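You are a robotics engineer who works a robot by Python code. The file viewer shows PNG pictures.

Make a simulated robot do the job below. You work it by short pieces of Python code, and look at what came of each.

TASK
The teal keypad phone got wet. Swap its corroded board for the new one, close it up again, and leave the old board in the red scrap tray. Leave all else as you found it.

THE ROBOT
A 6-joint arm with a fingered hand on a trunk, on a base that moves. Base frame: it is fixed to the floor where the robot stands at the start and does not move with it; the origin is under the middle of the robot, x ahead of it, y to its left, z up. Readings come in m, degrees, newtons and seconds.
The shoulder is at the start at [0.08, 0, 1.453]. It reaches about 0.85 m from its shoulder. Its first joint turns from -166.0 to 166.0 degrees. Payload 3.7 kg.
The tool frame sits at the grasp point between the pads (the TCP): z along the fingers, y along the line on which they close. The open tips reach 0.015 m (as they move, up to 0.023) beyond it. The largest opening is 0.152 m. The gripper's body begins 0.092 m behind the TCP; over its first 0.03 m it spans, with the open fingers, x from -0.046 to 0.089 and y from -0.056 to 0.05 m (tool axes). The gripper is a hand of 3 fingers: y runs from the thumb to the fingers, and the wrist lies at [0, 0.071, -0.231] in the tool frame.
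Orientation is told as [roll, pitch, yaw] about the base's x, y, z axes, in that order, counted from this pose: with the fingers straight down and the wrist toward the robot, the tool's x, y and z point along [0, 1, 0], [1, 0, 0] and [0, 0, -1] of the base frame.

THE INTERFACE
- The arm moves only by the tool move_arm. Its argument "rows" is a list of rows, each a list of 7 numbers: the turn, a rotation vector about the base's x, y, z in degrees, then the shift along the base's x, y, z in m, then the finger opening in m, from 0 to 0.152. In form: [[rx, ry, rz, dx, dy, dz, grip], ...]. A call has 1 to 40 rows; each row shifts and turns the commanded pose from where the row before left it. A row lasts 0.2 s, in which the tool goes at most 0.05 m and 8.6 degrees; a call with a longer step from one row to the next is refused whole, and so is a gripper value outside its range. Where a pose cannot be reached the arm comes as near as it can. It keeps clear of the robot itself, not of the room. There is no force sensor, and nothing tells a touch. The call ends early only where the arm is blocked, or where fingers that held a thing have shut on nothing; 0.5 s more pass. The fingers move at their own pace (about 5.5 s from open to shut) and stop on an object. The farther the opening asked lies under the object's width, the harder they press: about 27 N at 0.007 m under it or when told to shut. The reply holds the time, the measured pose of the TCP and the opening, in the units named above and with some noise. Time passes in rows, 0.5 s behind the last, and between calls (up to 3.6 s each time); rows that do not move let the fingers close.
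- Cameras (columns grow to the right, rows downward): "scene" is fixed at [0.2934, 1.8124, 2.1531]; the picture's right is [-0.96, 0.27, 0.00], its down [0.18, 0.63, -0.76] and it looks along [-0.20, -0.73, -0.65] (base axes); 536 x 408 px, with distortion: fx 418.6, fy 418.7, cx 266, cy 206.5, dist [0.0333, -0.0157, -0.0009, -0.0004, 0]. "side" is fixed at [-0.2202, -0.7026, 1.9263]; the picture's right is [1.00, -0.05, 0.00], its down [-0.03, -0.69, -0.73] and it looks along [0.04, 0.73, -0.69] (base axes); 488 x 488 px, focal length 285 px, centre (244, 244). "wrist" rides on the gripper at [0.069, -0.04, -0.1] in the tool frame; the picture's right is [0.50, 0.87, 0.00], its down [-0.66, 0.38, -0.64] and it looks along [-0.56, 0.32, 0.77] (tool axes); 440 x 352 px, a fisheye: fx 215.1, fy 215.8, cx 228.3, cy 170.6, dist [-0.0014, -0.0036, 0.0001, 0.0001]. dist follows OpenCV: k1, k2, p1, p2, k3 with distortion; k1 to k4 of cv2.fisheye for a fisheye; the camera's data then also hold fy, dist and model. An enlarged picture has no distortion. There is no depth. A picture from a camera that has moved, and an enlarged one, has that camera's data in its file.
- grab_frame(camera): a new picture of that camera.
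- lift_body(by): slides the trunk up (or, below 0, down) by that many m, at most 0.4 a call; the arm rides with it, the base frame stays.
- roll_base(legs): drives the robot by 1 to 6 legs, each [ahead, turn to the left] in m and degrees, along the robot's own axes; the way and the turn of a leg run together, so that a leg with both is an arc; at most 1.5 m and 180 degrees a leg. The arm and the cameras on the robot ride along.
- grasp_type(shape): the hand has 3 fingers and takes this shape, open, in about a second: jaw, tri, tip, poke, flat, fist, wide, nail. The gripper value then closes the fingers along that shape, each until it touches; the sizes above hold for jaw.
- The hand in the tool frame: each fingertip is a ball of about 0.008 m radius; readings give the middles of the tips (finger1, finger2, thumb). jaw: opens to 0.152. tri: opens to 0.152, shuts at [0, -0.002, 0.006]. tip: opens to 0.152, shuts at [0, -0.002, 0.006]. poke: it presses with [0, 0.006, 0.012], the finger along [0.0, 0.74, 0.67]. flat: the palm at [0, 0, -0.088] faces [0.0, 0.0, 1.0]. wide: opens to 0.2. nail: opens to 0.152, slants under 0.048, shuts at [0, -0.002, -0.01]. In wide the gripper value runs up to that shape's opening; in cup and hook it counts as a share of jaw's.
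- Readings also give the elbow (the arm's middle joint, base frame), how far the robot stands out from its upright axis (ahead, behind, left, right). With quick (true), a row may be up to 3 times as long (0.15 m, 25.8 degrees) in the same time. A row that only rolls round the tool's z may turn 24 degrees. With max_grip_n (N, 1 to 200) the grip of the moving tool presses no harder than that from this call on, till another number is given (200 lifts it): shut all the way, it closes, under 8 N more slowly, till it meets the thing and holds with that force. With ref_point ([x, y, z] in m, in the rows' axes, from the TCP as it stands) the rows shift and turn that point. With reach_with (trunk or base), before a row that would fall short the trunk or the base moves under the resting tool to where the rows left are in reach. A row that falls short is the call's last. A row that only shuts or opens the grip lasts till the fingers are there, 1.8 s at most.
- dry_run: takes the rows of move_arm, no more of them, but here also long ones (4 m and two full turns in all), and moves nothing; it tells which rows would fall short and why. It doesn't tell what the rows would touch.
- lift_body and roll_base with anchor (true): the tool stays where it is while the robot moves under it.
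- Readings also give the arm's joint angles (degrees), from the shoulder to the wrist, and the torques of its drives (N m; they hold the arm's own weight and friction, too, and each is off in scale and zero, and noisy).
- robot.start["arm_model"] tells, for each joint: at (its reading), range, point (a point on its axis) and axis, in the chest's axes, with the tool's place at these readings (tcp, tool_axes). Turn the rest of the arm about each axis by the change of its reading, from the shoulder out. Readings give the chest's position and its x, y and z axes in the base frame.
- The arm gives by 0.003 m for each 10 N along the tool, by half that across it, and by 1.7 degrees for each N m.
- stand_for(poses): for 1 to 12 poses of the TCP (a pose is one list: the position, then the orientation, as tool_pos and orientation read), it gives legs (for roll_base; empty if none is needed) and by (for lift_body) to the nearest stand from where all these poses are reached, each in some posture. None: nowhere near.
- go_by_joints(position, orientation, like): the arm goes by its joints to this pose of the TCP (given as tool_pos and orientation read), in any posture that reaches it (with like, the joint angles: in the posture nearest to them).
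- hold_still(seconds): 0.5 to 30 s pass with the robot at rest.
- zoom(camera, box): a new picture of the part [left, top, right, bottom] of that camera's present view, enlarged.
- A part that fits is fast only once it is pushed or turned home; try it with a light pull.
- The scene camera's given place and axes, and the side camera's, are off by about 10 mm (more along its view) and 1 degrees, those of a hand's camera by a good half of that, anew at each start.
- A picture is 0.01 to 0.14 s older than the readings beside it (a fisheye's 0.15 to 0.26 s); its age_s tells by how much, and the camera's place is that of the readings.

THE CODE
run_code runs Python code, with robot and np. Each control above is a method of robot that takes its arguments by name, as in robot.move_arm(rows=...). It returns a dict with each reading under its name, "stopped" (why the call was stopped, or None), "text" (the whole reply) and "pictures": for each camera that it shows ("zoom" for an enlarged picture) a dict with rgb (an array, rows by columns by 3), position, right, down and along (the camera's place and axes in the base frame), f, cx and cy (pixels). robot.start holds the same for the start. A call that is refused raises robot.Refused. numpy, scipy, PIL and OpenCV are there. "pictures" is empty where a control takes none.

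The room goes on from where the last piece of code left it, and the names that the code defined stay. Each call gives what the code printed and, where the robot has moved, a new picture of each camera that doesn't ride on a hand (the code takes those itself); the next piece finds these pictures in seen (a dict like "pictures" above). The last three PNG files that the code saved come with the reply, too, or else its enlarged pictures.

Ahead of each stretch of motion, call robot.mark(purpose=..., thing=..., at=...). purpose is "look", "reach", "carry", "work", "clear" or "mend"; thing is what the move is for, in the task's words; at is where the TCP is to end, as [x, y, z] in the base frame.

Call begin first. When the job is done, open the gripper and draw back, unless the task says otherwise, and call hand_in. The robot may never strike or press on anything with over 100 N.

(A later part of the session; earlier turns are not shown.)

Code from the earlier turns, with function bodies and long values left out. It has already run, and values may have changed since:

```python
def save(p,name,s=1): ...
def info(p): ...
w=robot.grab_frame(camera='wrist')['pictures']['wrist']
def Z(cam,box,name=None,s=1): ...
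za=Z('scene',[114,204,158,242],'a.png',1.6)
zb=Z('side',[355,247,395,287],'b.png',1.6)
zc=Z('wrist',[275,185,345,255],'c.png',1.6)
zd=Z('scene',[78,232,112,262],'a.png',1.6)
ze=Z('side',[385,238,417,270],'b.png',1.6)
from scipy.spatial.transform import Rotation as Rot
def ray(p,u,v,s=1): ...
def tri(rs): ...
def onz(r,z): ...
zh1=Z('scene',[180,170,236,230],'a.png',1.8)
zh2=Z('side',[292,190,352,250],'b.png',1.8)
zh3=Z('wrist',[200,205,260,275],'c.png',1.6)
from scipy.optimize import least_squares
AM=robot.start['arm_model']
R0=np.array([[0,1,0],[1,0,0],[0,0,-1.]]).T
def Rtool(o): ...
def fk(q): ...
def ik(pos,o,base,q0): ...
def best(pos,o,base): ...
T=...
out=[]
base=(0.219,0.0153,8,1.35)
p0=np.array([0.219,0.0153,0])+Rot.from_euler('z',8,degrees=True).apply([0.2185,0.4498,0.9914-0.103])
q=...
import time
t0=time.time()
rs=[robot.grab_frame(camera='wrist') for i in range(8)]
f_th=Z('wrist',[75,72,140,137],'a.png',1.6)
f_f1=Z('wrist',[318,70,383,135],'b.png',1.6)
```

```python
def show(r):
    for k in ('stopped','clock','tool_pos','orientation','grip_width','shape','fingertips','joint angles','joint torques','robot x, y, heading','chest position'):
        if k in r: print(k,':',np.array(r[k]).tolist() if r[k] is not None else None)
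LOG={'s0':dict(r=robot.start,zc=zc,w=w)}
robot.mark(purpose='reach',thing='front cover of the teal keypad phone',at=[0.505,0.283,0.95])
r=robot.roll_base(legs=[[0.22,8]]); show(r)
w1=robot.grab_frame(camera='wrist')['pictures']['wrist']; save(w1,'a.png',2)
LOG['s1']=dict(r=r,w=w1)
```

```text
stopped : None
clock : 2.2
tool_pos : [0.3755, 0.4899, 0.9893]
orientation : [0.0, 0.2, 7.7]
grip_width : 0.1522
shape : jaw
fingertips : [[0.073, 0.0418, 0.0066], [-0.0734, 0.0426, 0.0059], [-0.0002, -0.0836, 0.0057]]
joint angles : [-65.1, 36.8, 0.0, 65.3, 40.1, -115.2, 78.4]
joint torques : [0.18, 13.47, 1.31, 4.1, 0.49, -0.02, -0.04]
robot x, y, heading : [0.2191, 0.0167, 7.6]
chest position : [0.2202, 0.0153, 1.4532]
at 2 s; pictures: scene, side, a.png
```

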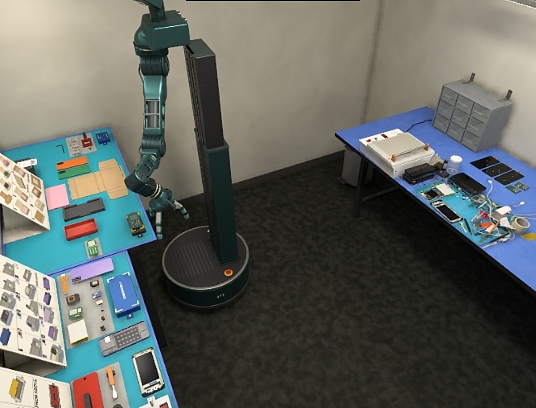

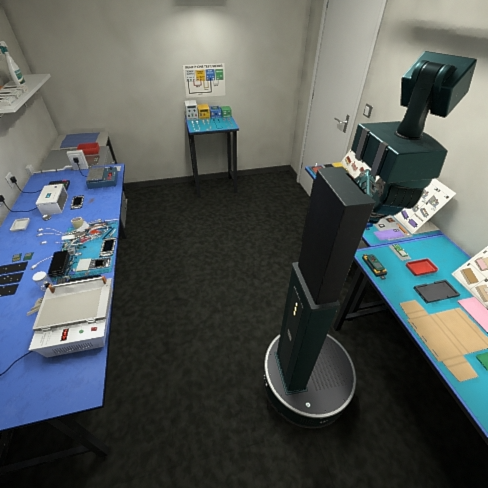

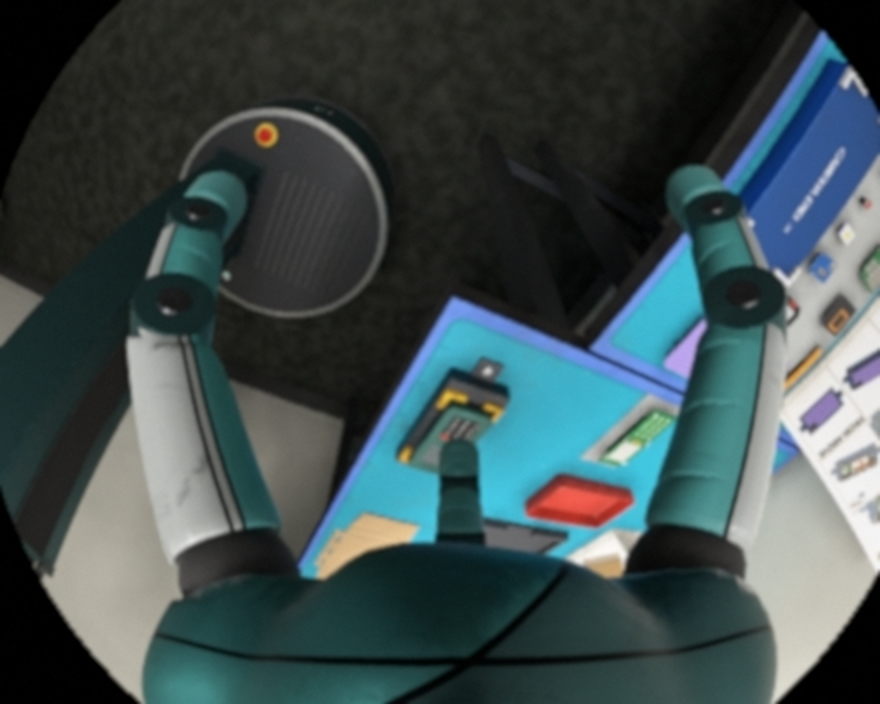

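```python
LOG['s1']['ph']=Z('wrist',[190,172,262,244],'a.png',2)
LOG['s1']['nb']=Z('wrist',[285,187,345,247],'b.png',2)
LOG['s1']['tr']=Z('wrist',[258,218,322,282],'c.png',2)
LOG['s1']['hand_scene']=Z('scene',[140,180,196,246])
info(LOG['s1']['ph'])
print(ik([.505,.283,1.04],[0,0,190.7],(0.2202,0.0153,7.7,1.453),[-53,8,0,130,-31,-105,-148]))
```

```text
{'position': array([0.3261, 0.5525, 1.0897]), 'right': array([ 0.7913,  0.6113, -0.0031]), 'down': array([ 0.4699, -0.605 ,  0.6427]), 'along': array([ 0.391 , -0.5102, -0.7661]), 'f': 1249.5, 'cx': 234.2, 'cy': -7.8, 'age_s': 0.187, 'rgb': (440, 440, 3)}
(array([ -53.1845,    5.0796,    0.    ,  128.3228,  -30.4703, -103.1493, -145.0468]), np.float64(2.335350745968763e-12), np.float64(11.85066826406802))
at 2 s; pictures: a.png, b.png, c.png
```

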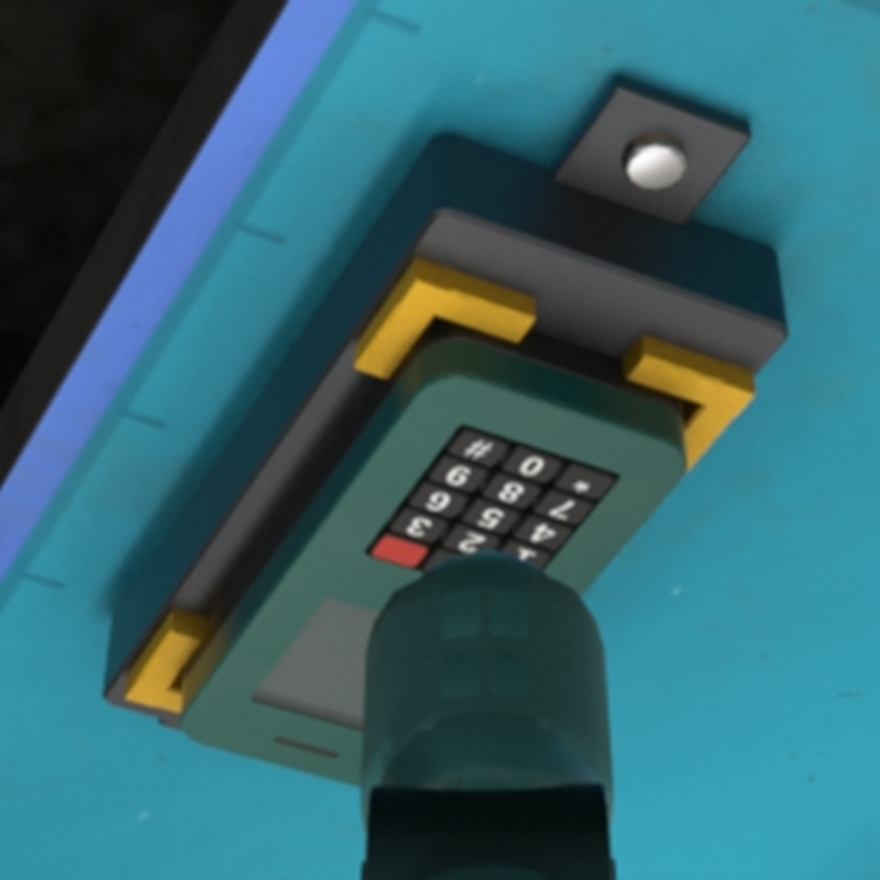

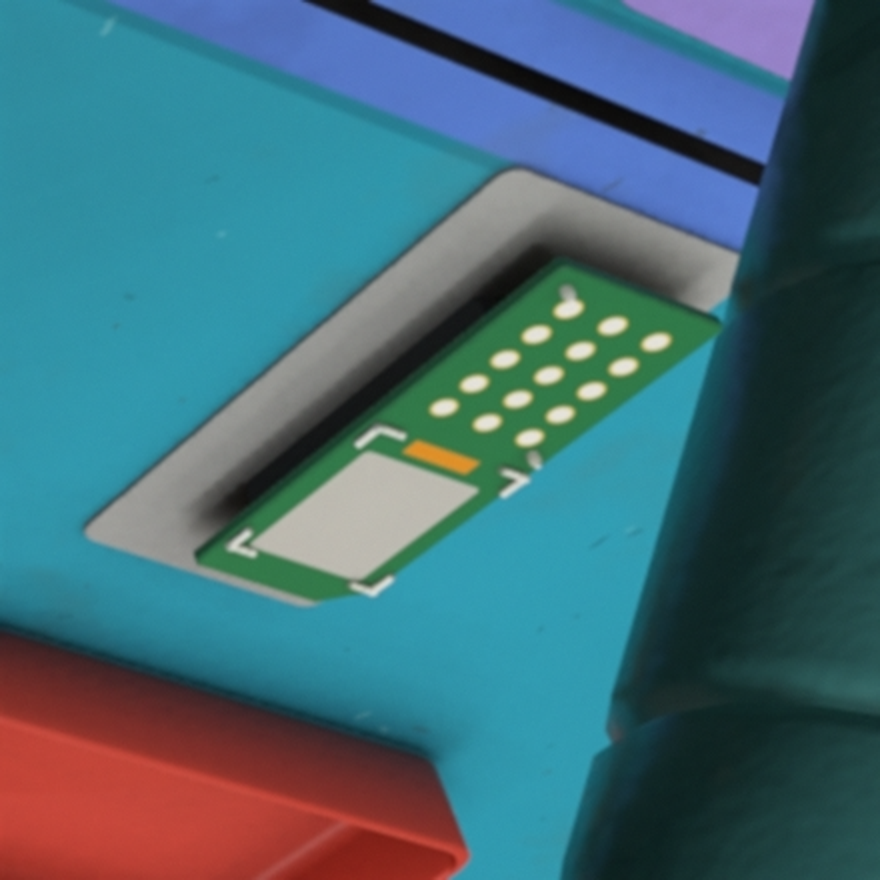

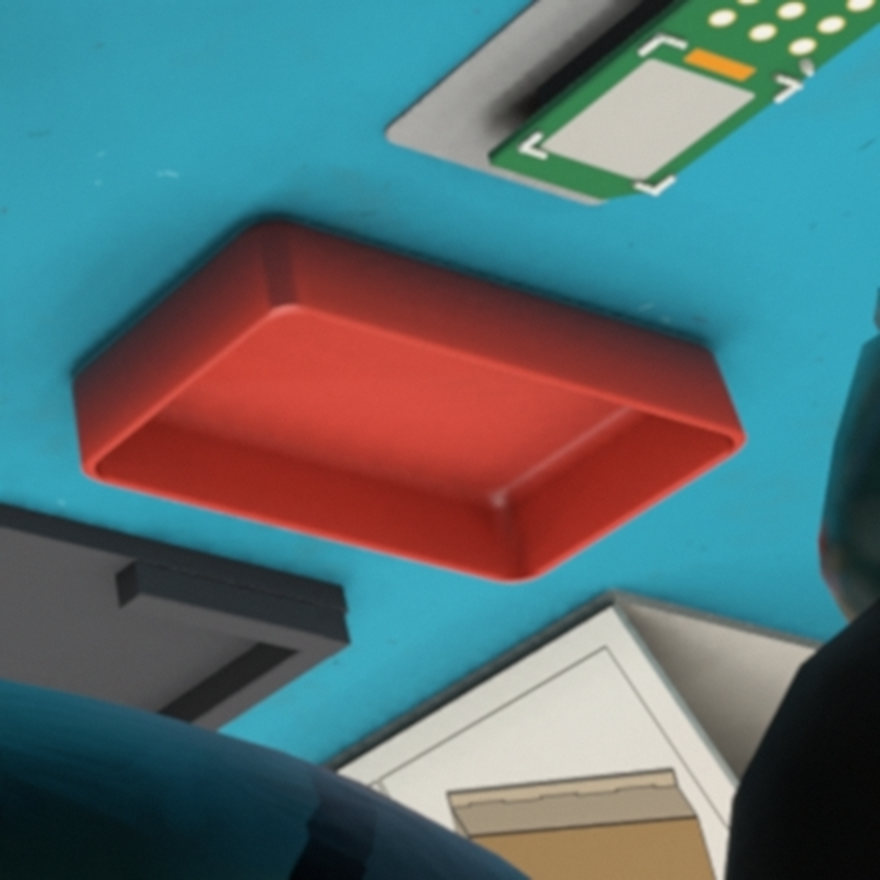

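```python
qg,e,m=ik([.505,.283,1.02],[0,0,190.7],(0.2202,0.0153,7.7,1.453),[-53,8,0,130,-31,-105,-148])
Rb=Rot.from_euler('z',7.7,degrees=True).as_matrix()
zmin=9
for s in np.linspace(0,1,9):
    a,b=fk(np.array(AM['at'])*(1-s)+qg*s); p=Rb@a+[.2202,.0153,1.453]
    zz=min((p+Rb@b@np.array(t))[2] for t in r['fingertips']); zmin=min(zmin,zz)
    print(p,round(zz,3))
assert zmin>0.9
r=robot.go_by_joints(position=[.505,.283,1.02],orientation=[0,0,-169.3],like=qg.tolist()); show(r)
w2=robot.grab_frame(camera='wrist')['pictures']['wrist']; save(w2,'a.png',2)
LOG['s2']=dict(r=r,w=w2)
```

```text
[0.3762 0.4898 0.9906] 0.984
[0.4085 0.5222 0.9874] 0.964
[0.428  0.5409 0.9985] 0.954
[0.4351 0.5412 1.0128] 0.952
[0.4351 0.5217 1.0212] 0.954
[0.4367 0.4835 1.0202] 0.96
[0.4476 0.4289 1.0134] 0.97
[0.4713 0.3608 1.0097] 0.987
[0.505 0.283 1.02 ] 1.013
stopped : None
clock : 7.0
tool_pos : [0.5045, 0.2841, 1.0195]
orientation : [0.1, 0.0, -169.0]
grip_width : 0.1522
shape : jaw
fingertips : [[0.073, 0.0418, 0.0066], [-0.0734, 0.0426, 0.0059], [-0.0002, -0.0836, 0.0057]]
joint angles : [-52.8, 3.3, 0.0, 125.2, -29.6, -98.7, -143.0]
joint torques : [0.23, 6.47, 1.21, 4.02, -0.61, 0.6, -0.04]
robot x, y, heading : [0.219, 0.0167, 7.6]
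chest position : [0.2177, 0.0143, 1.4528]
at 7 s; pictures: scene, side, a.png
```

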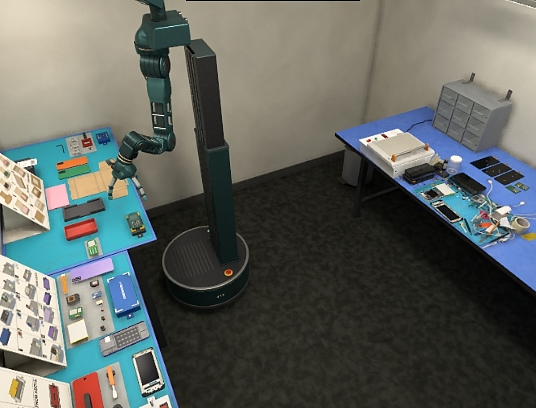

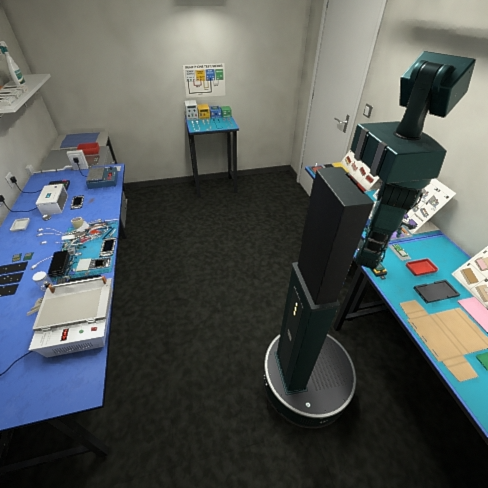

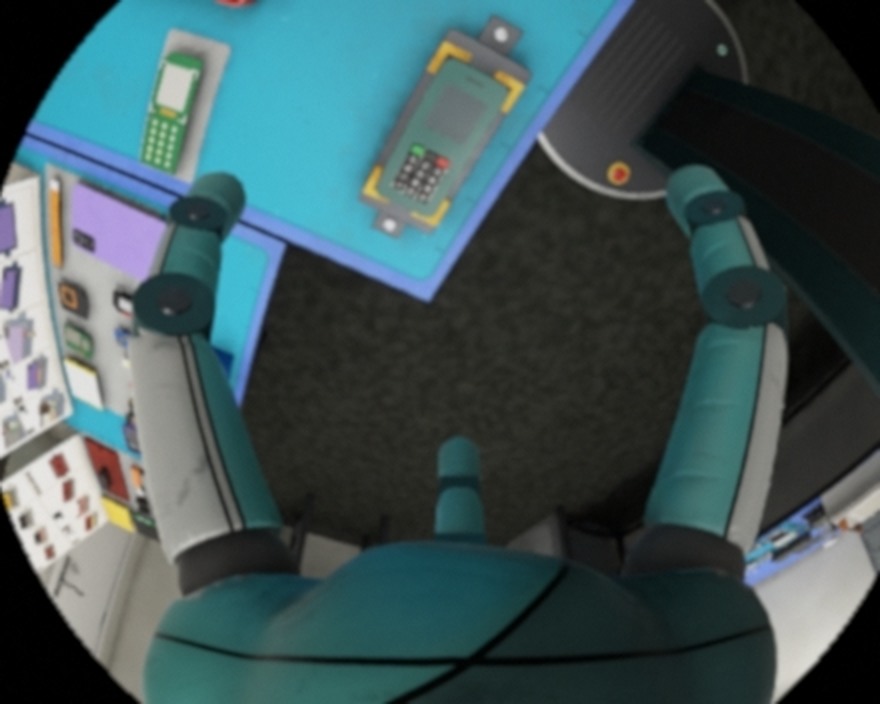

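```python
LOG['s2']['ph']=Z('wrist',[163,3,283,123],'a.png',2)
LOG['s2']['nb']=Z('wrist',[52,10,134,92],'b.png',2)
LOG['s2']['ph1']=Z('wrist',[175,55,245,125])
LOG['s2']['ph2']=Z('wrist',[200,5,270,75])
LOG['s2']['hand_scene']=Z('scene',[98,150,158,206])
r=robot.lift_body(by=-0.10); show(r)
w3=robot.grab_frame(camera='wrist')['pictures']['wrist']; save(w3,'c.png',2)
LOG['s3']=dict(r=r,w=w3)
```

```text
stopped : None
clock : 8.8
tool_pos : [0.5043, 0.2835, 0.922]
orientation : [0.1, 0.0, -169.1]
grip_width : 0.1522
shape : jaw
fingertips : [[0.073, 0.0418, 0.0066], [-0.0734, 0.0426, 0.0059], [-0.0002, -0.0836, 0.0057]]
joint angles : [-52.8, 3.4, 0.0, 125.4, -29.7, -98.9, -143.1]
joint torques : [0.22, 5.61, 1.14, 4.07, -0.47, 0.65, 0.04]
robot x, y, heading : [0.219, 0.0167, 7.6]
chest position : [0.2167, 0.015, 1.354]
at 9 s; pictures: scene, side, a.png, b.png, c.png
```

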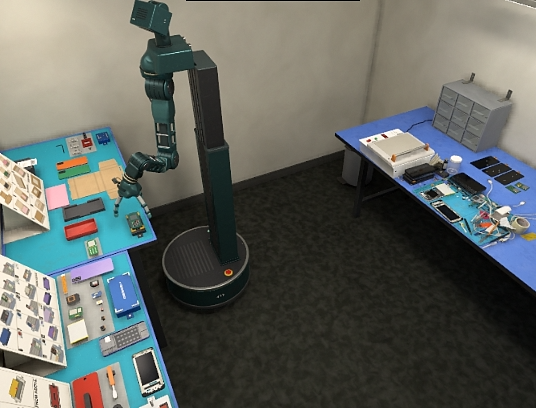

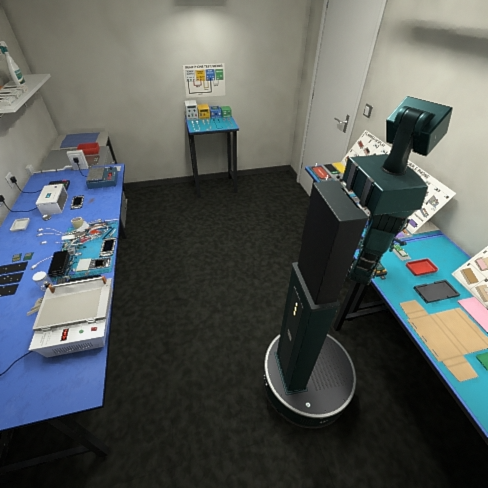

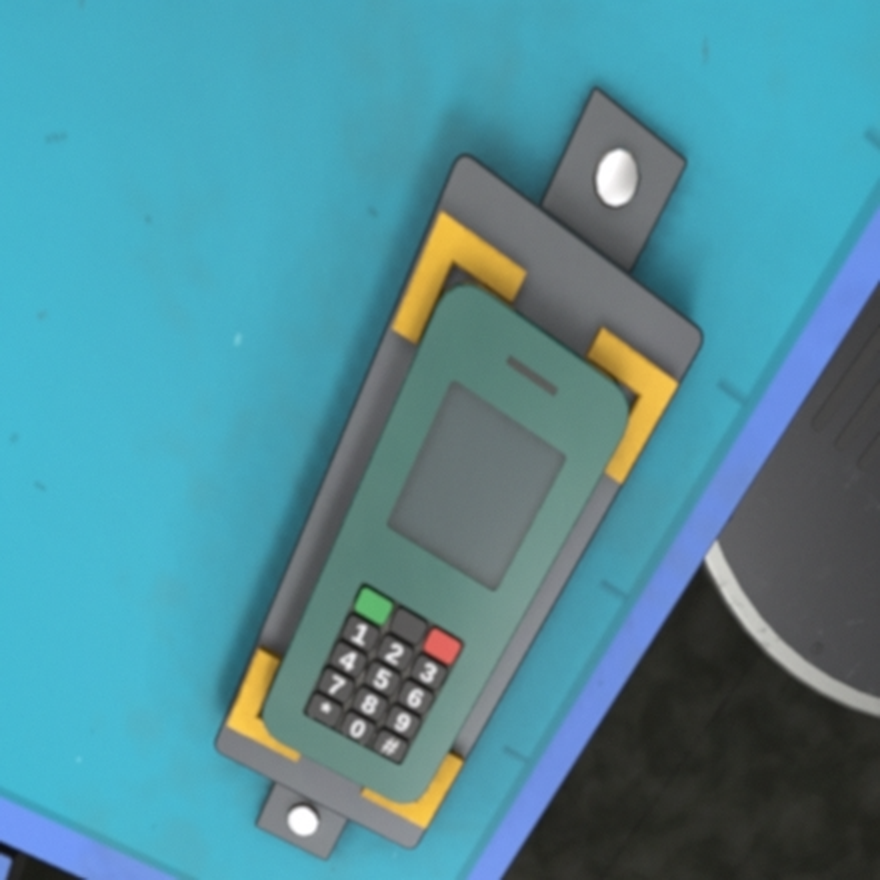

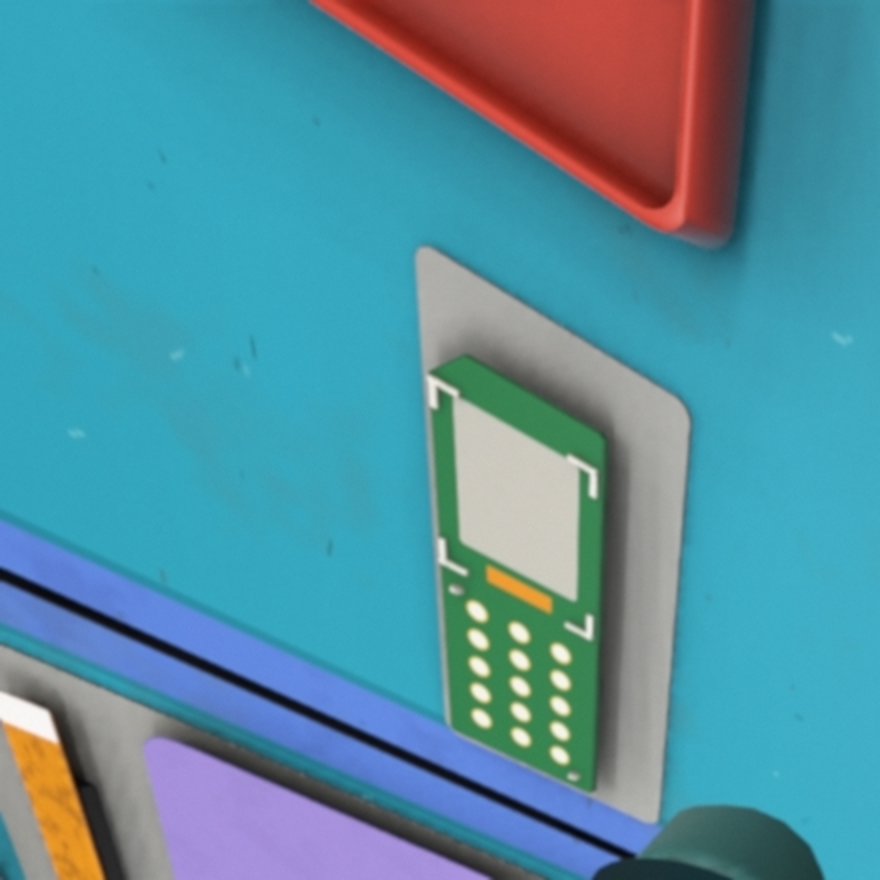

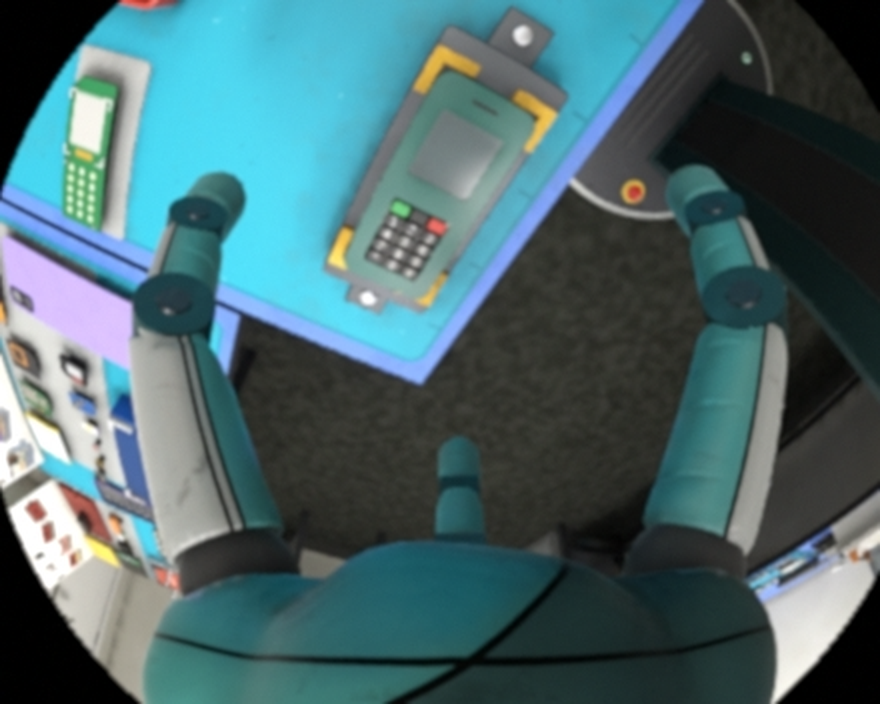

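```python
LOG['s3']['ph1']=Z('wrist',[158,80,243,165],'a.png',2)
LOG['s3']['ph2']=Z('wrist',[190,2,292,104],'b.png',2)
LOG['s3']['nb']=Z('wrist',[10,25,100,120],'c.png',2)
LOG['s3']['hand_scene']=Z('scene',[103,178,163,242])
for k in ('ph1','ph2','nb'): info(LOG['s3'][k])
```

```text
{'position': array([0.5562, 0.2241, 1.0207]), 'right': array([-0.755 , -0.6557, -0.0003]), 'down': array([-0.5024,  0.5782,  0.6428]), 'along': array([-0.4213,  0.4856, -0.766 ]), 'f': 1003.1, 'cx': 364.9, 'cy': 466.1, 'age_s': 0.197, 'rgb': (440, 440, 3)}
{'position': array([0.5562, 0.2241, 1.0207]), 'right': array([-0.755 , -0.6557, -0.0003]), 'down': array([-0.5024,  0.5782,  0.6428]), 'along': array([-0.4213,  0.4856, -0.766 ]), 'f': 612.1, 'cx': 169.9, 'cy': 635.2, 'age_s': 0.197, 'rgb': (440, 440, 3)}
{'position': array([0.5562, 0.2241, 1.0207]), 'right': array([-0.755 , -0.6557, -0.0003]), 'down': array([-0.5024,  0.5782,  0.6428]), 'along': array([-0.4213,  0.4856, -0.766 ]), 'f': 235.2, 'cx': 504.1, 'cy': 504.1, 'age_s': 0.197, 'rgb': (440, 440, 3)}
at 9 s; pictures: a.png, b.png, c.png
```

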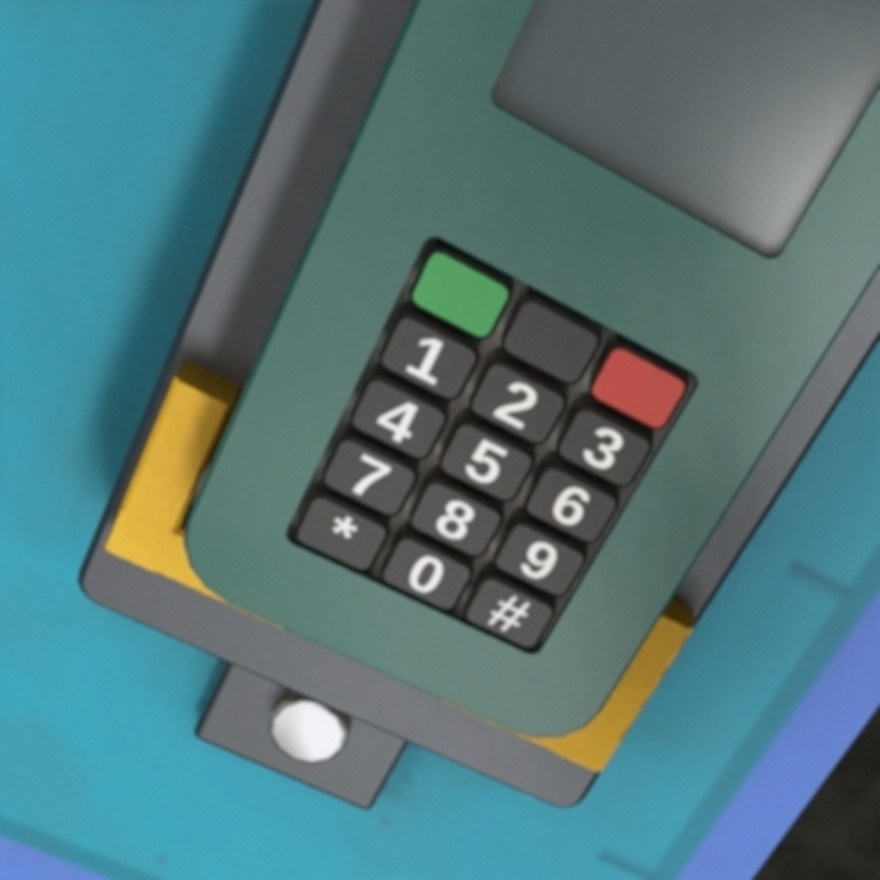

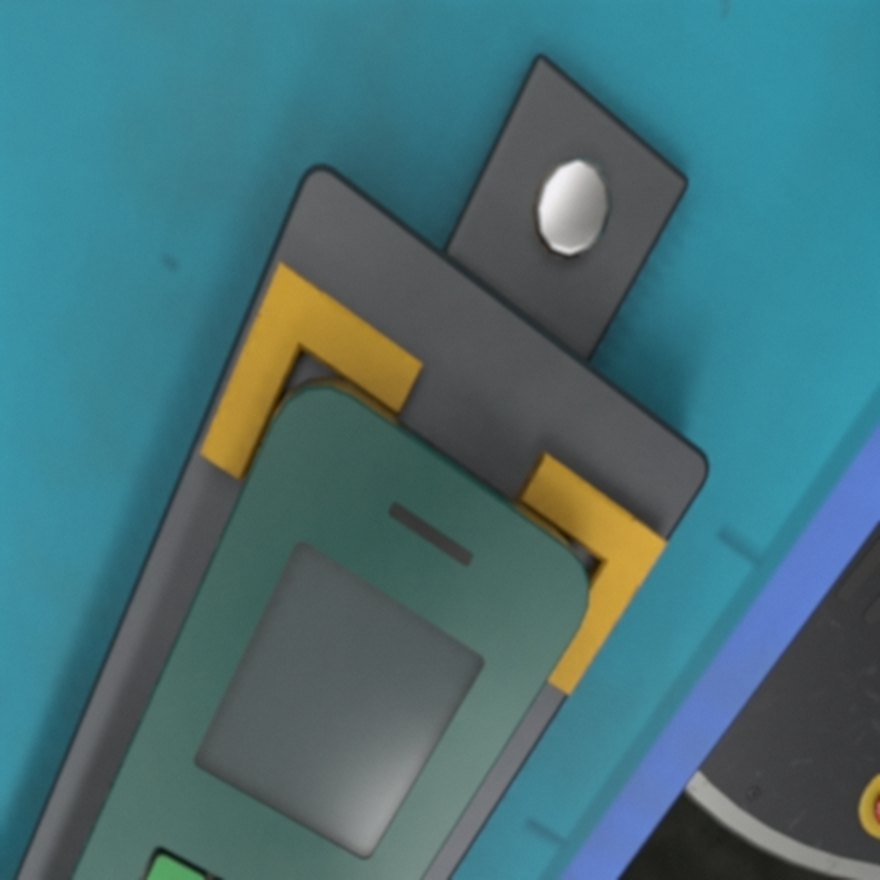

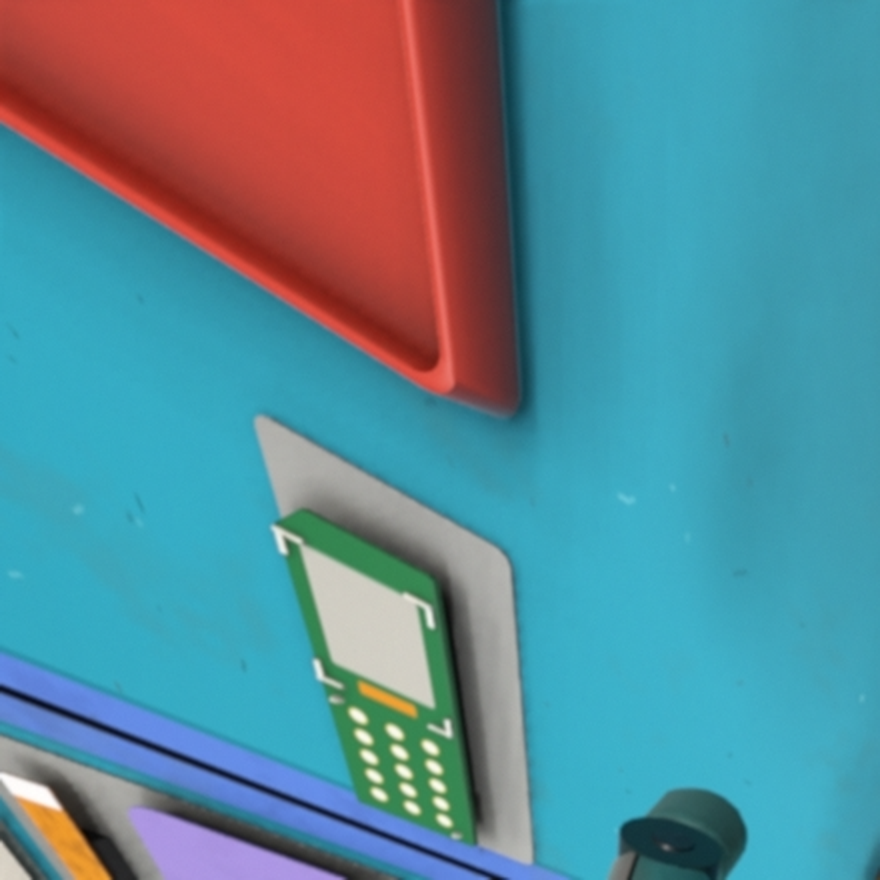

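```python
save(LOG['s1']['hand_scene'],'a.png',2);save(LOG['s2']['hand_scene'],'b.png',2);save(LOG['s3']['hand_scene'],'c.png',2)
```

```text
at 9 s; pictures: a.png, b.png, c.png
```

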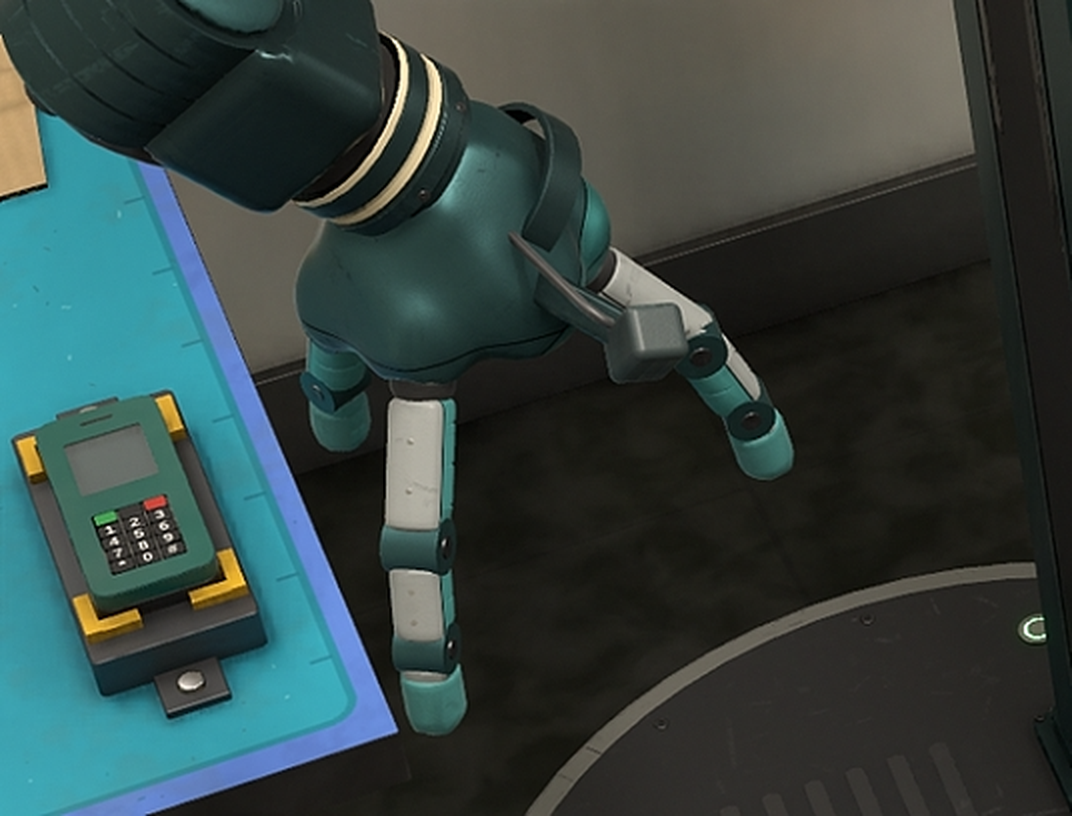

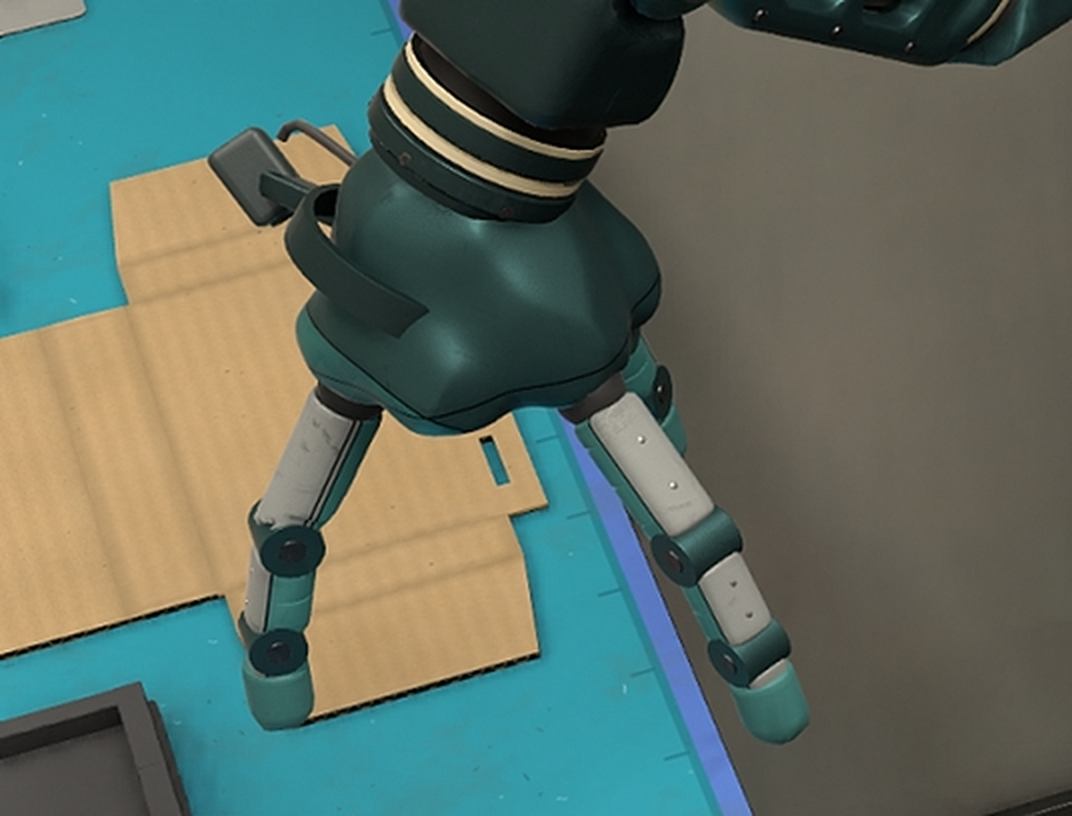

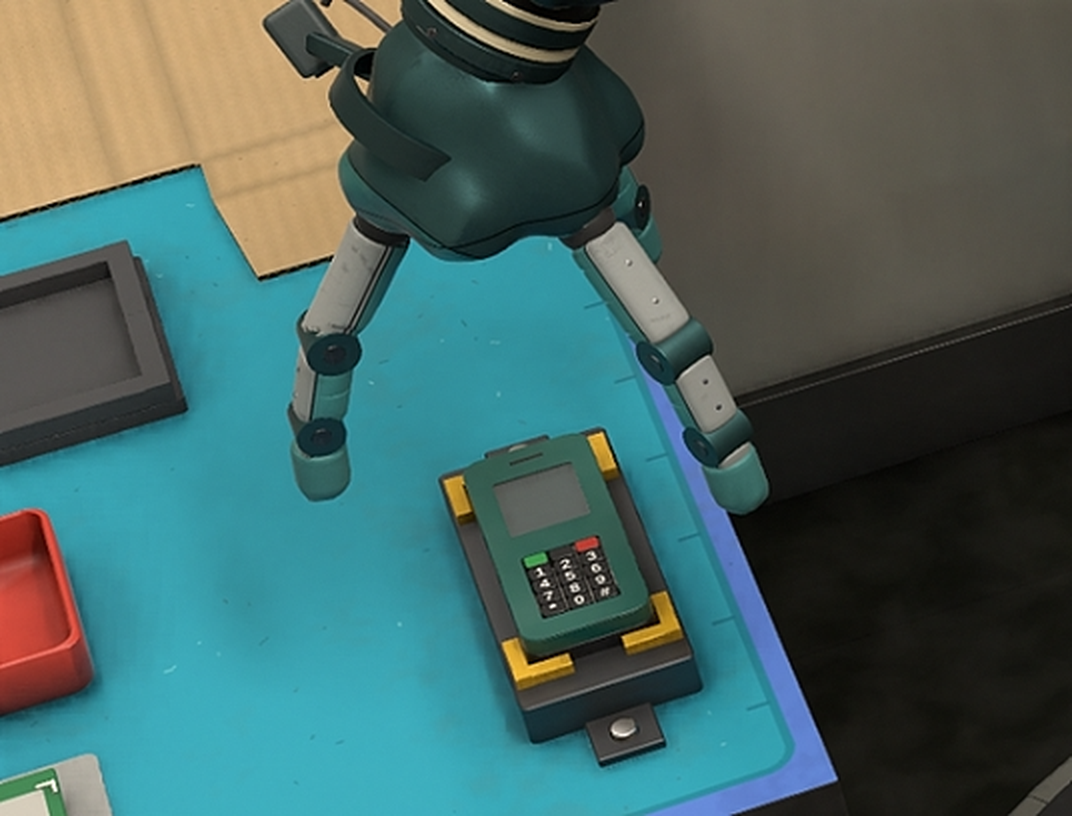

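```python
c40,s40=np.cos(np.radians(40)),np.sin(np.radians(40))
CN_t=np.array([0.08*np.cos(np.pi/6),-0.04,-0.1])
CN_R=np.array([[.5,np.sqrt(.75),0],[-np.sqrt(.75)*c40,.5*c40,-s40],[-np.sqrt(.75)*s40,.5*s40,c40]]).T
def orth(M): u,_,v=np.linalg.svd(M); return u@v
def camR(p): return orth(np.array([p['right'],p['down'],p['along']]).T)
def tool_of(p):
    Rt=camR(p)@CN_R.T; return np.array(p['position'])-Rt@CN_t,Rt
def eul(Rt): return Rot.from_matrix(Rt@R0.T).as_euler('xyz',degrees=True)
for k in LOG:
    t,Rt=tool_of(LOG[k]['w']); print(k,t,eul(Rt),LOG[k]['r']['tool_pos'],LOG[k]['r']['orientation'])
def dcam(p,u,v,s=1):
    o,d=ray(p,u,v,s); d=np.linalg.solve(np.array([p['right'],p['down'],p['along']]).T,d); return d/np.linalg.norm(d)
IM={'za':(za,1.6,'scene',None),'zb':(zb,1.6,'side',None),'zc':(zc,1.6,'wrist','s0'),'zd':(zd,1.6,'scene',None),'ze':(ze,1.6,'side',None),
'1p':(LOG['s1']['ph'],2,'wrist','s1'),'1n':(LOG['s1']['nb'],2,'wrist','s1'),'2p':(LOG['s2']['ph'],2,'wrist','s2'),'2n':(LOG['s2']['nb'],2,'wrist','s2'),
'3a':(LOG['s3']['ph1'],2,'wrist','s3'),'3b':(LOG['s3']['ph2'],2,'wrist','s3'),'3n':(LOG['s3']['nb'],2,'wrist','s3'),
'h0':(zh1,1.8,'scene','s0'),'h1':(LOG['s1']['hand_scene'],2,'scene','s1'),'h2':(LOG['s2']['hand_scene'],2,'scene','s2'),'h3':(LOG['s3']['hand_scene'],2,'scene','s3'),
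'hs':(zh2,1.8,'side','s0'),'wt':(f_th,1.6,'wrist','s0'),'wf':(f_f1,1.6,'wrist','s0'),'w2':(zh3,1.6,'wrist','s0')}
OB={'TL':{'za':(321,207),'zb':(530,385),'zc':(296,493),'2p':(453,380),'3b':(299,539)},
'TR':{'za':(426,177),'zb':(435,404),'zc':(207,477),'1p':(251,699),'2p':(567,457),'3b':(487,660)},
'BR':{'za':(452,246),'zb':(369,319),'zc':(268,414),'1p':(328,597),'2p':(495,591),'3b':(368,860),'3a':(774,261)},
'BL':{'za':(345,277),'zb':(463,303),'zc':(360,435),'2p':(386,525),'3b':(193,764),'3a':(489,101)},
'kTL':{'2p':(363,583),'3a':(431,235),'za':(359,302),'zb':(432,265),'zc':(393,407)},
'kTR':{'2p':(464,640),'3a':(699,377),'1p':(366,552),'za':(460,273),'zb':(341,283),'zc':(301,387)},
'kBR':{'2p':(401,764),'3a':(536,655),'1p':(463,425),'za':(491,356),'zb':(271,191),'zc':(381,307)},
'kBL':{'2p':(304,713),'3a':(286,538),'1p':(620,475),'za':(389,386),'zb':(361,176),'zc':(474,328)},
'yTL':{'2p':(444,211),'3b':(281,262),'za':(254,199),'zb':(620,462)},
'yTR':{'2p':(678,382),'3b':(666,542),'1p':(125,697),'za':(468,136),'zb':(415,503),'zc':(104,474)},
'yBR':{'2p':(424,826),'3a':(597,771),'1p':(421,277),'za':(574,398)},
'yBL':{'2p':(227,724),'3a':(105,549),'1p':(755,393),'za':(352,463),'zc':(554,270)},
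'tBR':{'1p':(619,86),'2p':(326,858),'3a':(371,808),'za':(553,549),'zb':(148,147),'zc':(466,88)},
'tBL':{'1p':(750,136),'2p':(257,824),'3a':(197,734),'za':(464,576),'zb':(226,129),'zc':(546,110)},
'tTL':{'2p':(596,89),'3b':(540,56),'zb':(607,617)},'tTR':{'2p':(686,161),'3b':(687,182),'zb':(528,632)},
'p1L':{'zd':(320,370),'ze':(387,259),'1n':(529,438),'2n':(477,611),'3n':(358,716)},
'p1R':{'zd':(426,335),'ze':(309,273),'1n':(444,407),'2n':(561,653),'3n':(430,747)},
'p5L':{'zd':(344,471),'ze':(305,170),'1n':(656,342),'2n':(482,718),'3n':(379,794)},
'p5R':{'zd':(451,436),'ze':(227,183),'1n':(568,309),'2n':(560,755),'3n':(444,821)},
'gTL':{'zd':(267,217),'ze':(536,406),'1n':(367,581),'2n':(453,396),'3n':(298,540)},
'gTR':{'zd':(404,176),'ze':(428,425),'1n':(251,544),'2n':(579,470),'3n':(417,607)},
'gBR':{'zd':(431,277),'ze':(341,323),'1n':(371,450),'2n':(576,602),'3n':(435,709)},
'gBL':{'zd':(293,323),'ze':(447,305),'1n':(480,489),'2n':(461,541),'3n':(334,663)},
'speck':{'za':(195,394),'zb':(595,384),'1p':(677,591),'2p':(238,339)}}
# hand landmarks: (finger index, side) ; side 0 = ball centre
HB=[(2,0,'h0',(661,434)),(0,0,'h0',(328,644)),(1,0,'h0',(268,372)),(2,0,'h1',(765,455)),(0,0,'h1',(435,710)),(1,0,'h1',(341,429)),(2,0,'h2',(280,703)),(1,0,'h2',(776,715)),(2,0,'h3',(323,478)),(1,0,'h3',(740,491)),(2,0,'hs',(99,496)),(1,0,'w2',(347,207)),
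(2,1,'wt',(332,391)),(2,1,'h0',(650,399)),(2,1,'h1',(752,420)),(2,-1,'h2',(278,653)),(2,-1,'h3',(321,437)),(2,-1,'hs',(120,458)),
(0,-1,'wf',(350,390)),(0,-1,'h0',(347,588)),(0,-1,'h1',(452,649)),(0,-1,'h2',(662,387)),(0,-1,'h3',(643,205)),(1,1,'h2',(727,663)),(1,1,'h3',(700,446)),(1,-1,'h0',(246,334)),(1,-1,'h1',(316,392))]
TIPS0=np.array(robot.start['fingertips'])
PK=['s0','s1','s2','s3']
def prior(k):
    t,Rt=tool_of(LOG[k]['w']); r=LOG[k]['r']
    return (t+np.array(r['tool_pos']))/2, orth(Rt+Rtool(r['orientation']))
PR={k:prior(k) for k in PK}
names=list(OB)
X0=np.array([tri([ray(IM[i][0],*uv,IM[i][1]) for i,uv in OB[n].items()])[0] for n in names])
DO=[(j,i,dcam(IM[i][0],*uv,IM[i][1])) for j,n in enumerate(names) for i,uv in OB[n].items()]
DH=[(fi,sd,i,dcam(IM[i][0],*uv,IM[i][1])) for fi,sd,i,uv in HB]
rv=lambda v:Rot.from_rotvec(v).as_matrix()
def unpack(x):
    he=(CN_t+x[0:3],CN_R@rv(x[3:6]))
    cams={'scene':(za['position']+x[6:9],camR(za)@rv(x[9:12])),'side':(zb['position']+x[12:15],camR(zb)@rv(x[15:18]))}
    tp={k:(PR[k][0]+x[21+6*i:24+6*i],rv(x[24+6*i:27+6*i])@PR[k][1]) for i,k in enumerate(PK)}
    return he,cams,tp,x[18:21],X0+x[21+6*len(PK):].reshape(-1,3)
def res(x,v=False):
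    he,cams,tp,cap,X=unpack(x)
    def cam(i):
        if IM[i][2]=='wrist':
            t,Rt=tp[IM[i][3]]; return t+Rt@he[0],Rt@he[1]
        return cams[IM[i][2]]
    C={i:cam(i) for i in IM}
    o=[]
    for j,i,d in DO:
        c,Rc=C[i]; e=np.cross(Rc.T@(X[j]-c),d); sg=0.0005 if IM[i][2]!='wrist' else (0.0004 if i=='zc' else 0.00025)
        o.append(e/sg)
        if v and np.linalg.norm(e)/sg>2: print(names[j],i,np.linalg.norm(e)*1000)
    for fi,sd,i,d in DH:
        c,Rc=C[i]; t,Rt=tp[IM[i][3]]; P=TIPS0[fi].copy(); rad=np.r_[P[:2],0]/np.linalg.norm(P[:2]); lat=np.cross([0,0,1],rad)
        if sd: P=P+cap[0]*rad+[0,0,cap[1]]+sd*cap[2]*lat
        e=np.cross(Rc.T@(t+Rt@P-c),d); sg=0.001 if sd==0 else (0.0002 if IM[i][2]=='wrist' else 0.0005)
        o.append(e/sg)
        if v and np.linalg.norm(e)/sg>1.5: print('hand',fi,sd,i,np.linalg.norm(e)*1000)
    o+=[x[0:3]/.004,x[3:6]/.007,x[6:9]/.012,x[9:12]/.015,x[12:15]/.012,x[15:18]/.015]
    for i in range(len(PK)): o+=[x[21+6*i:24+6*i]/.0006,x[24+6*i:27+6*i]/.002]
    return np.concatenate(o)
x0=np.zeros(21+6*len(PK)+X0.size); x0[18:21]=[0,-.02,.01]
sol=least_squares(res,x0,x_scale=0.001,loss='soft_l1')
res(sol.x,True)
HE,CAMS,TP,cap,X=unpack(sol.x)
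print(sol.cost,len(sol.fun)); print('he',sol.x[:3],np.degrees(sol.x[3:6])); print(sol.x[6:9],np.degrees(sol.x[9:12]),sol.x[12:15],np.degrees(sol.x[15:18]),cap)
for i,k in enumerate(PK): print(k,sol.x[21+6*i:24+6*i],np.degrees(sol.x[24+6*i:27+6*i]))
PT=dict(zip(names,X))
for n in names: print(n,PT[n])
```

```text
s0 [0.2193 0.4488 0.9907] [-0.0559 -0.1122 -0.028 ] [0.2185, 0.4498, 0.9914] [0.0, 0.0, -0.1]
s1 [0.3748 0.489  0.9897] [-0.0875  0.1575  7.6849] [0.3755, 0.4899, 0.9893] [0.0, 0.2, 7.7]
s2 [0.505  0.2832 1.0188] [  -0.0839   -0.0175 -169.0334] [0.5045, 0.2841, 1.0195] [0.1, 0.0, -169.0]
s3 [0.5038 0.2845 0.9207] [  -0.0135    0.0144 -169.0284] [0.5043, 0.2835, 0.922] [0.1, 0.0, -169.1]
yTR zb 1.1126509173144208
yTR zc 1.0323417977931981
yBL za 1.6926125985690648
gTL 1n 0.9199906059290108
gTL 3n 0.7011667295380897
hand 2 1 wt 0.6425367073446635
hand 0 -1 wf 0.739833207749409
hand 0 -1 h2 15.188744911525887
hand 0 -1 h3 15.239154199234859
hand 1 1 h3 1.0971747371798397
hand 1 -1 h1 0.7735761719923693
134.9285236636136 507
he [ 0.0004 -0.0013 -0.0104] [-0.0201 -0.0139  0.5068]
[-0.005  -0.0052 -0.0209] [ 0.0824 -1.112   0.6297] [ 0.0088  0.0064 -0.0041] [ 0.2963  0.1452 -0.3473] [-0.003  -0.0238  0.0082]
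s0 [ 0.0003  0.0001 -0.0005] [0.0182 0.0436 0.0764]
s1 [-0.001  -0.0005  0.0006] [ 0.0127 -0.052  -0.0373]
s2 [-0.0002  0.001   0.0001] [ 0.0872  0.1697 -0.2317]
s3 [ 0.0005 -0.0002 -0.0001] [-0.0975 -0.0042 -0.0087]
TL [0.5429 0.2476 0.8549]
TR [0.5152 0.2422 0.8551]
BR [0.5094 0.2727 0.8549]
BL [0.5371 0.278  0.8552]
kTL [0.534  0.2909 0.8556]
kTR [0.5076 0.2857 0.8549]
kBR [0.5009 0.3197 0.855 ]
kBL [0.5275 0.3248 0.8549]
yTL [0.5616 0.2281 0.8461]
yTR [0.5048 0.2172 0.8451]
yBR [0.483  0.333  0.8449]
yBL [0.5396 0.3436 0.8454]
tBR [0.4938 0.3674 0.8256]
tBL [0.5162 0.3716 0.826 ]
tTL [0.5503 0.1936 0.8261]
tTR [0.5282 0.1894 0.8262]
p1L [0.7152 0.3938 0.8352]
p1R [0.6954 0.3899 0.8351]
p5L [0.7096 0.4236 0.835 ]
p5R [0.6896 0.4198 0.8352]
gTL [0.7279 0.3468 0.8351]
gTR [0.7006 0.3422 0.8354]
gBR [0.695  0.3739 0.835 ]
gBL [0.7213 0.3788 0.8351]
speck [0.5833 0.276  0.8229]
at 9 s; pictures: none, as the robot has not moved
```

```python
HB=[(fi,(1 if (fi==0 and i in('h2','h3')) else sd),i,uv) for fi,sd,i,uv in HB]
DH=[(fi,sd,i,dcam(IM[i][0],*uv,IM[i][1])) for fi,sd,i,uv in HB]
DO=[(j,i,d) for j,i,d in DO if (names[j],i) not in [('yBL','za'),('yTR','zb'),('yTR','zc'),('gTL','1n')]]
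GR=[['TL','TR','BR','BL','kTL','kTR','kBR','kBL'],['yTL','yTR','yBR','yBL'],['tBR','tBL','tTL','tTR'],['p1L','p1R','p5L','p5R','gTL','gTR','gBR','gBL']]
def res2(x,v=False,fs=0.01):
    kf=dict(zip(('wrist','scene','side'),x[-3:])); xx=x; x=x[:-3]
    he,cams,tp,cap,X=unpack(x)
    def cam(i):
        if IM[i][2]=='wrist':
            t,Rt=tp[IM[i][3]]; return t+Rt@he[0],Rt@he[1]
        return cams[IM[i][2]]
    C={i:cam(i) for i in IM}
    def fd(d,i): d=d*[1,1,1+kf[IM[i][2]]]; return d/np.linalg.norm(d)
    o=[]
    for j,i,d in DO:
        c,Rc=C[i]; e=np.cross(Rc.T@(X[j]-c),fd(d,i)); sg=0.0005 if IM[i][2]!='wrist' else (0.0004 if i=='zc' else 0.00025)
        o.append(e/sg)
        if v and np.linalg.norm(e)/sg>2: print(names[j],i,np.linalg.norm(e)*1000)
    for fi,sd,i,d in DH:
        c,Rc=C[i]; t,Rt=tp[IM[i][3]]; P=TIPS0[fi].copy(); rad=np.r_[P[:2],0]/np.linalg.norm(P[:2]); lat=np.cross([0,0,1],rad)
        if sd: P=P+cap[0]*rad+[0,0,cap[1]]+sd*cap[2]*lat
        e=np.cross(Rc.T@(t+Rt@P-c),fd(d,i)); sg=0.001 if sd==0 else (0.0002 if IM[i][2]=='wrist' else 0.0005)
        o.append(e/sg)
        if v and np.linalg.norm(e)/sg>1.5: print('hand',fi,sd,i,np.linalg.norm(e)*1000)
    o+=[x[0:3]/.005,x[3:6]/.007,x[6:9]/.012,x[9:12]/.015,x[12:15]/.012,x[15:18]/.015,xx[-3:]/fs]
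    for i in range(len(PK)): o+=[x[21+6*i:24+6*i]/.0005,x[24+6*i:27+6*i]/.0012]
    for g in GR:
        zz=np.array([X[names.index(n)][2] for n in g]); o.append((zz-zz.mean())/.0001)
    return np.concatenate(o)
for fs in (1e-5,0.015):
    sol2=least_squares(res2,np.r_[sol.x,0,0,0],x_scale=0.001,loss='soft_l1',kwargs=dict(fs=fs),max_nfev=25)
    res2(sol2.x,True); x=sol2.x
    cov=np.linalg.inv(sol2.jac.T@sol2.jac); sd_=np.sqrt(np.diag(cov))
    print('cost',sol2.cost,'kf',x[-3:],sd_[-3:]); print('he',x[:3],np.degrees(x[3:6]),sd_[:3],np.degrees(sd_[3:6])); print(x[6:9],np.degrees(x[9:12]),x[12:15],np.degrees(x[15:18]),x[18:21])
    for i,k in enumerate(PK): print(k,x[21+6*i:24+6*i],np.degrees(x[24+6*i:27+6*i]))
    HE,CAMS,TP,cap,X=unpack(x[:-3]); PT=dict(zip(names,X))
    for n in ('TL','kBR','yTL','yBR','tBR','p1L','speck'): print(n,PT[n])
```

```text
BL zc 0.865955894524212
gTL 3n 0.5147875369427756
hand 2 1 wt 0.6262532431071616
hand 0 -1 wf 0.6803414360158373
hand 0 1 h2 1.6076638540876746
hand 1 1 h2 0.7963111435864983
cost 69.8590087187074 kf [-0.  0.  0.] [0. 0. 0.]
he [ 0.0005 -0.0013 -0.0103] [-0.0355 -0.0144  0.5631] [0.0005 0.0004 0.0006] [0.0918 0.0828 0.0844]
[-0.0052 -0.0064 -0.0196] [ 0.0157 -1.1035  0.67  ] [ 0.008   0.004  -0.0056] [ 0.4105  0.1568 -0.3079] [-0.0031 -0.024   0.0085]
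s0 [ 0.0002  0.0003 -0.0007] [0.0542 0.0516 0.0347]
s1 [-0.001  -0.0006  0.0005] [-0.002  -0.0418 -0.0174]
s2 [-0.0001  0.0011  0.0002] [ 0.054   0.1326 -0.1834]
s3 [ 0.0006 -0.0004 -0.0001] [-0.0365 -0.0023  0.0278]
TL [0.5429 0.2474 0.8548]
kBR [0.5009 0.3196 0.8548]
yTL [0.5617 0.2279 0.8451]
yBR [0.483  0.3328 0.8451]
tBR [0.4938 0.3673 0.8256]
p1L [0.7153 0.3936 0.835 ]
speck [0.5834 0.2758 0.8227]
BL zc 0.8584879565530643
yBR 1p 0.5010099446115375
gTL 3n 0.5104288637484364
hand 2 1 wt 0.5279573865682946
hand 0 -1 wf 0.7201995488150605
hand 0 1 h2 1.5221933544666981
cost 69.08485882624551 kf [-0.0015  0.0071  0.0056] [0.0034 0.0077 0.0083]
he [ 0.0004 -0.0011 -0.0101] [-0.0216 -0.0274  0.5658] [0.0006 0.0005 0.0007] [0.0992 0.0835 0.0846]
[-0.0057  0.002  -0.0128] [ 0.0139 -1.1933  0.6648] [ 0.0051 -0.0003 -0.0024] [ 0.4403  0.2824 -0.3039] [-0.0032 -0.024   0.0085]
s0 [ 0.0003  0.0002 -0.0008] [0.0561 0.0559 0.0315]
s1 [-0.001  -0.0007  0.0004] [ 0.002  -0.0413 -0.0193]
s2 [-0.0002  0.0012  0.0002] [ 0.0568  0.1526 -0.1788]
s3 [ 0.0005 -0.0003 -0.    ] [-0.035  -0.0027  0.0294]
TL [0.5428 0.2475 0.8548]
kBR [0.5008 0.3197 0.8548]
yTL [0.5616 0.228  0.8452]
yBR [0.4829 0.3328 0.8451]
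tBR [0.4937 0.3674 0.8257]
p1L [0.7152 0.3937 0.8351]
speck [0.5833 0.2759 0.8227]
at 9 s; pictures: none, as the robot has not moved
```

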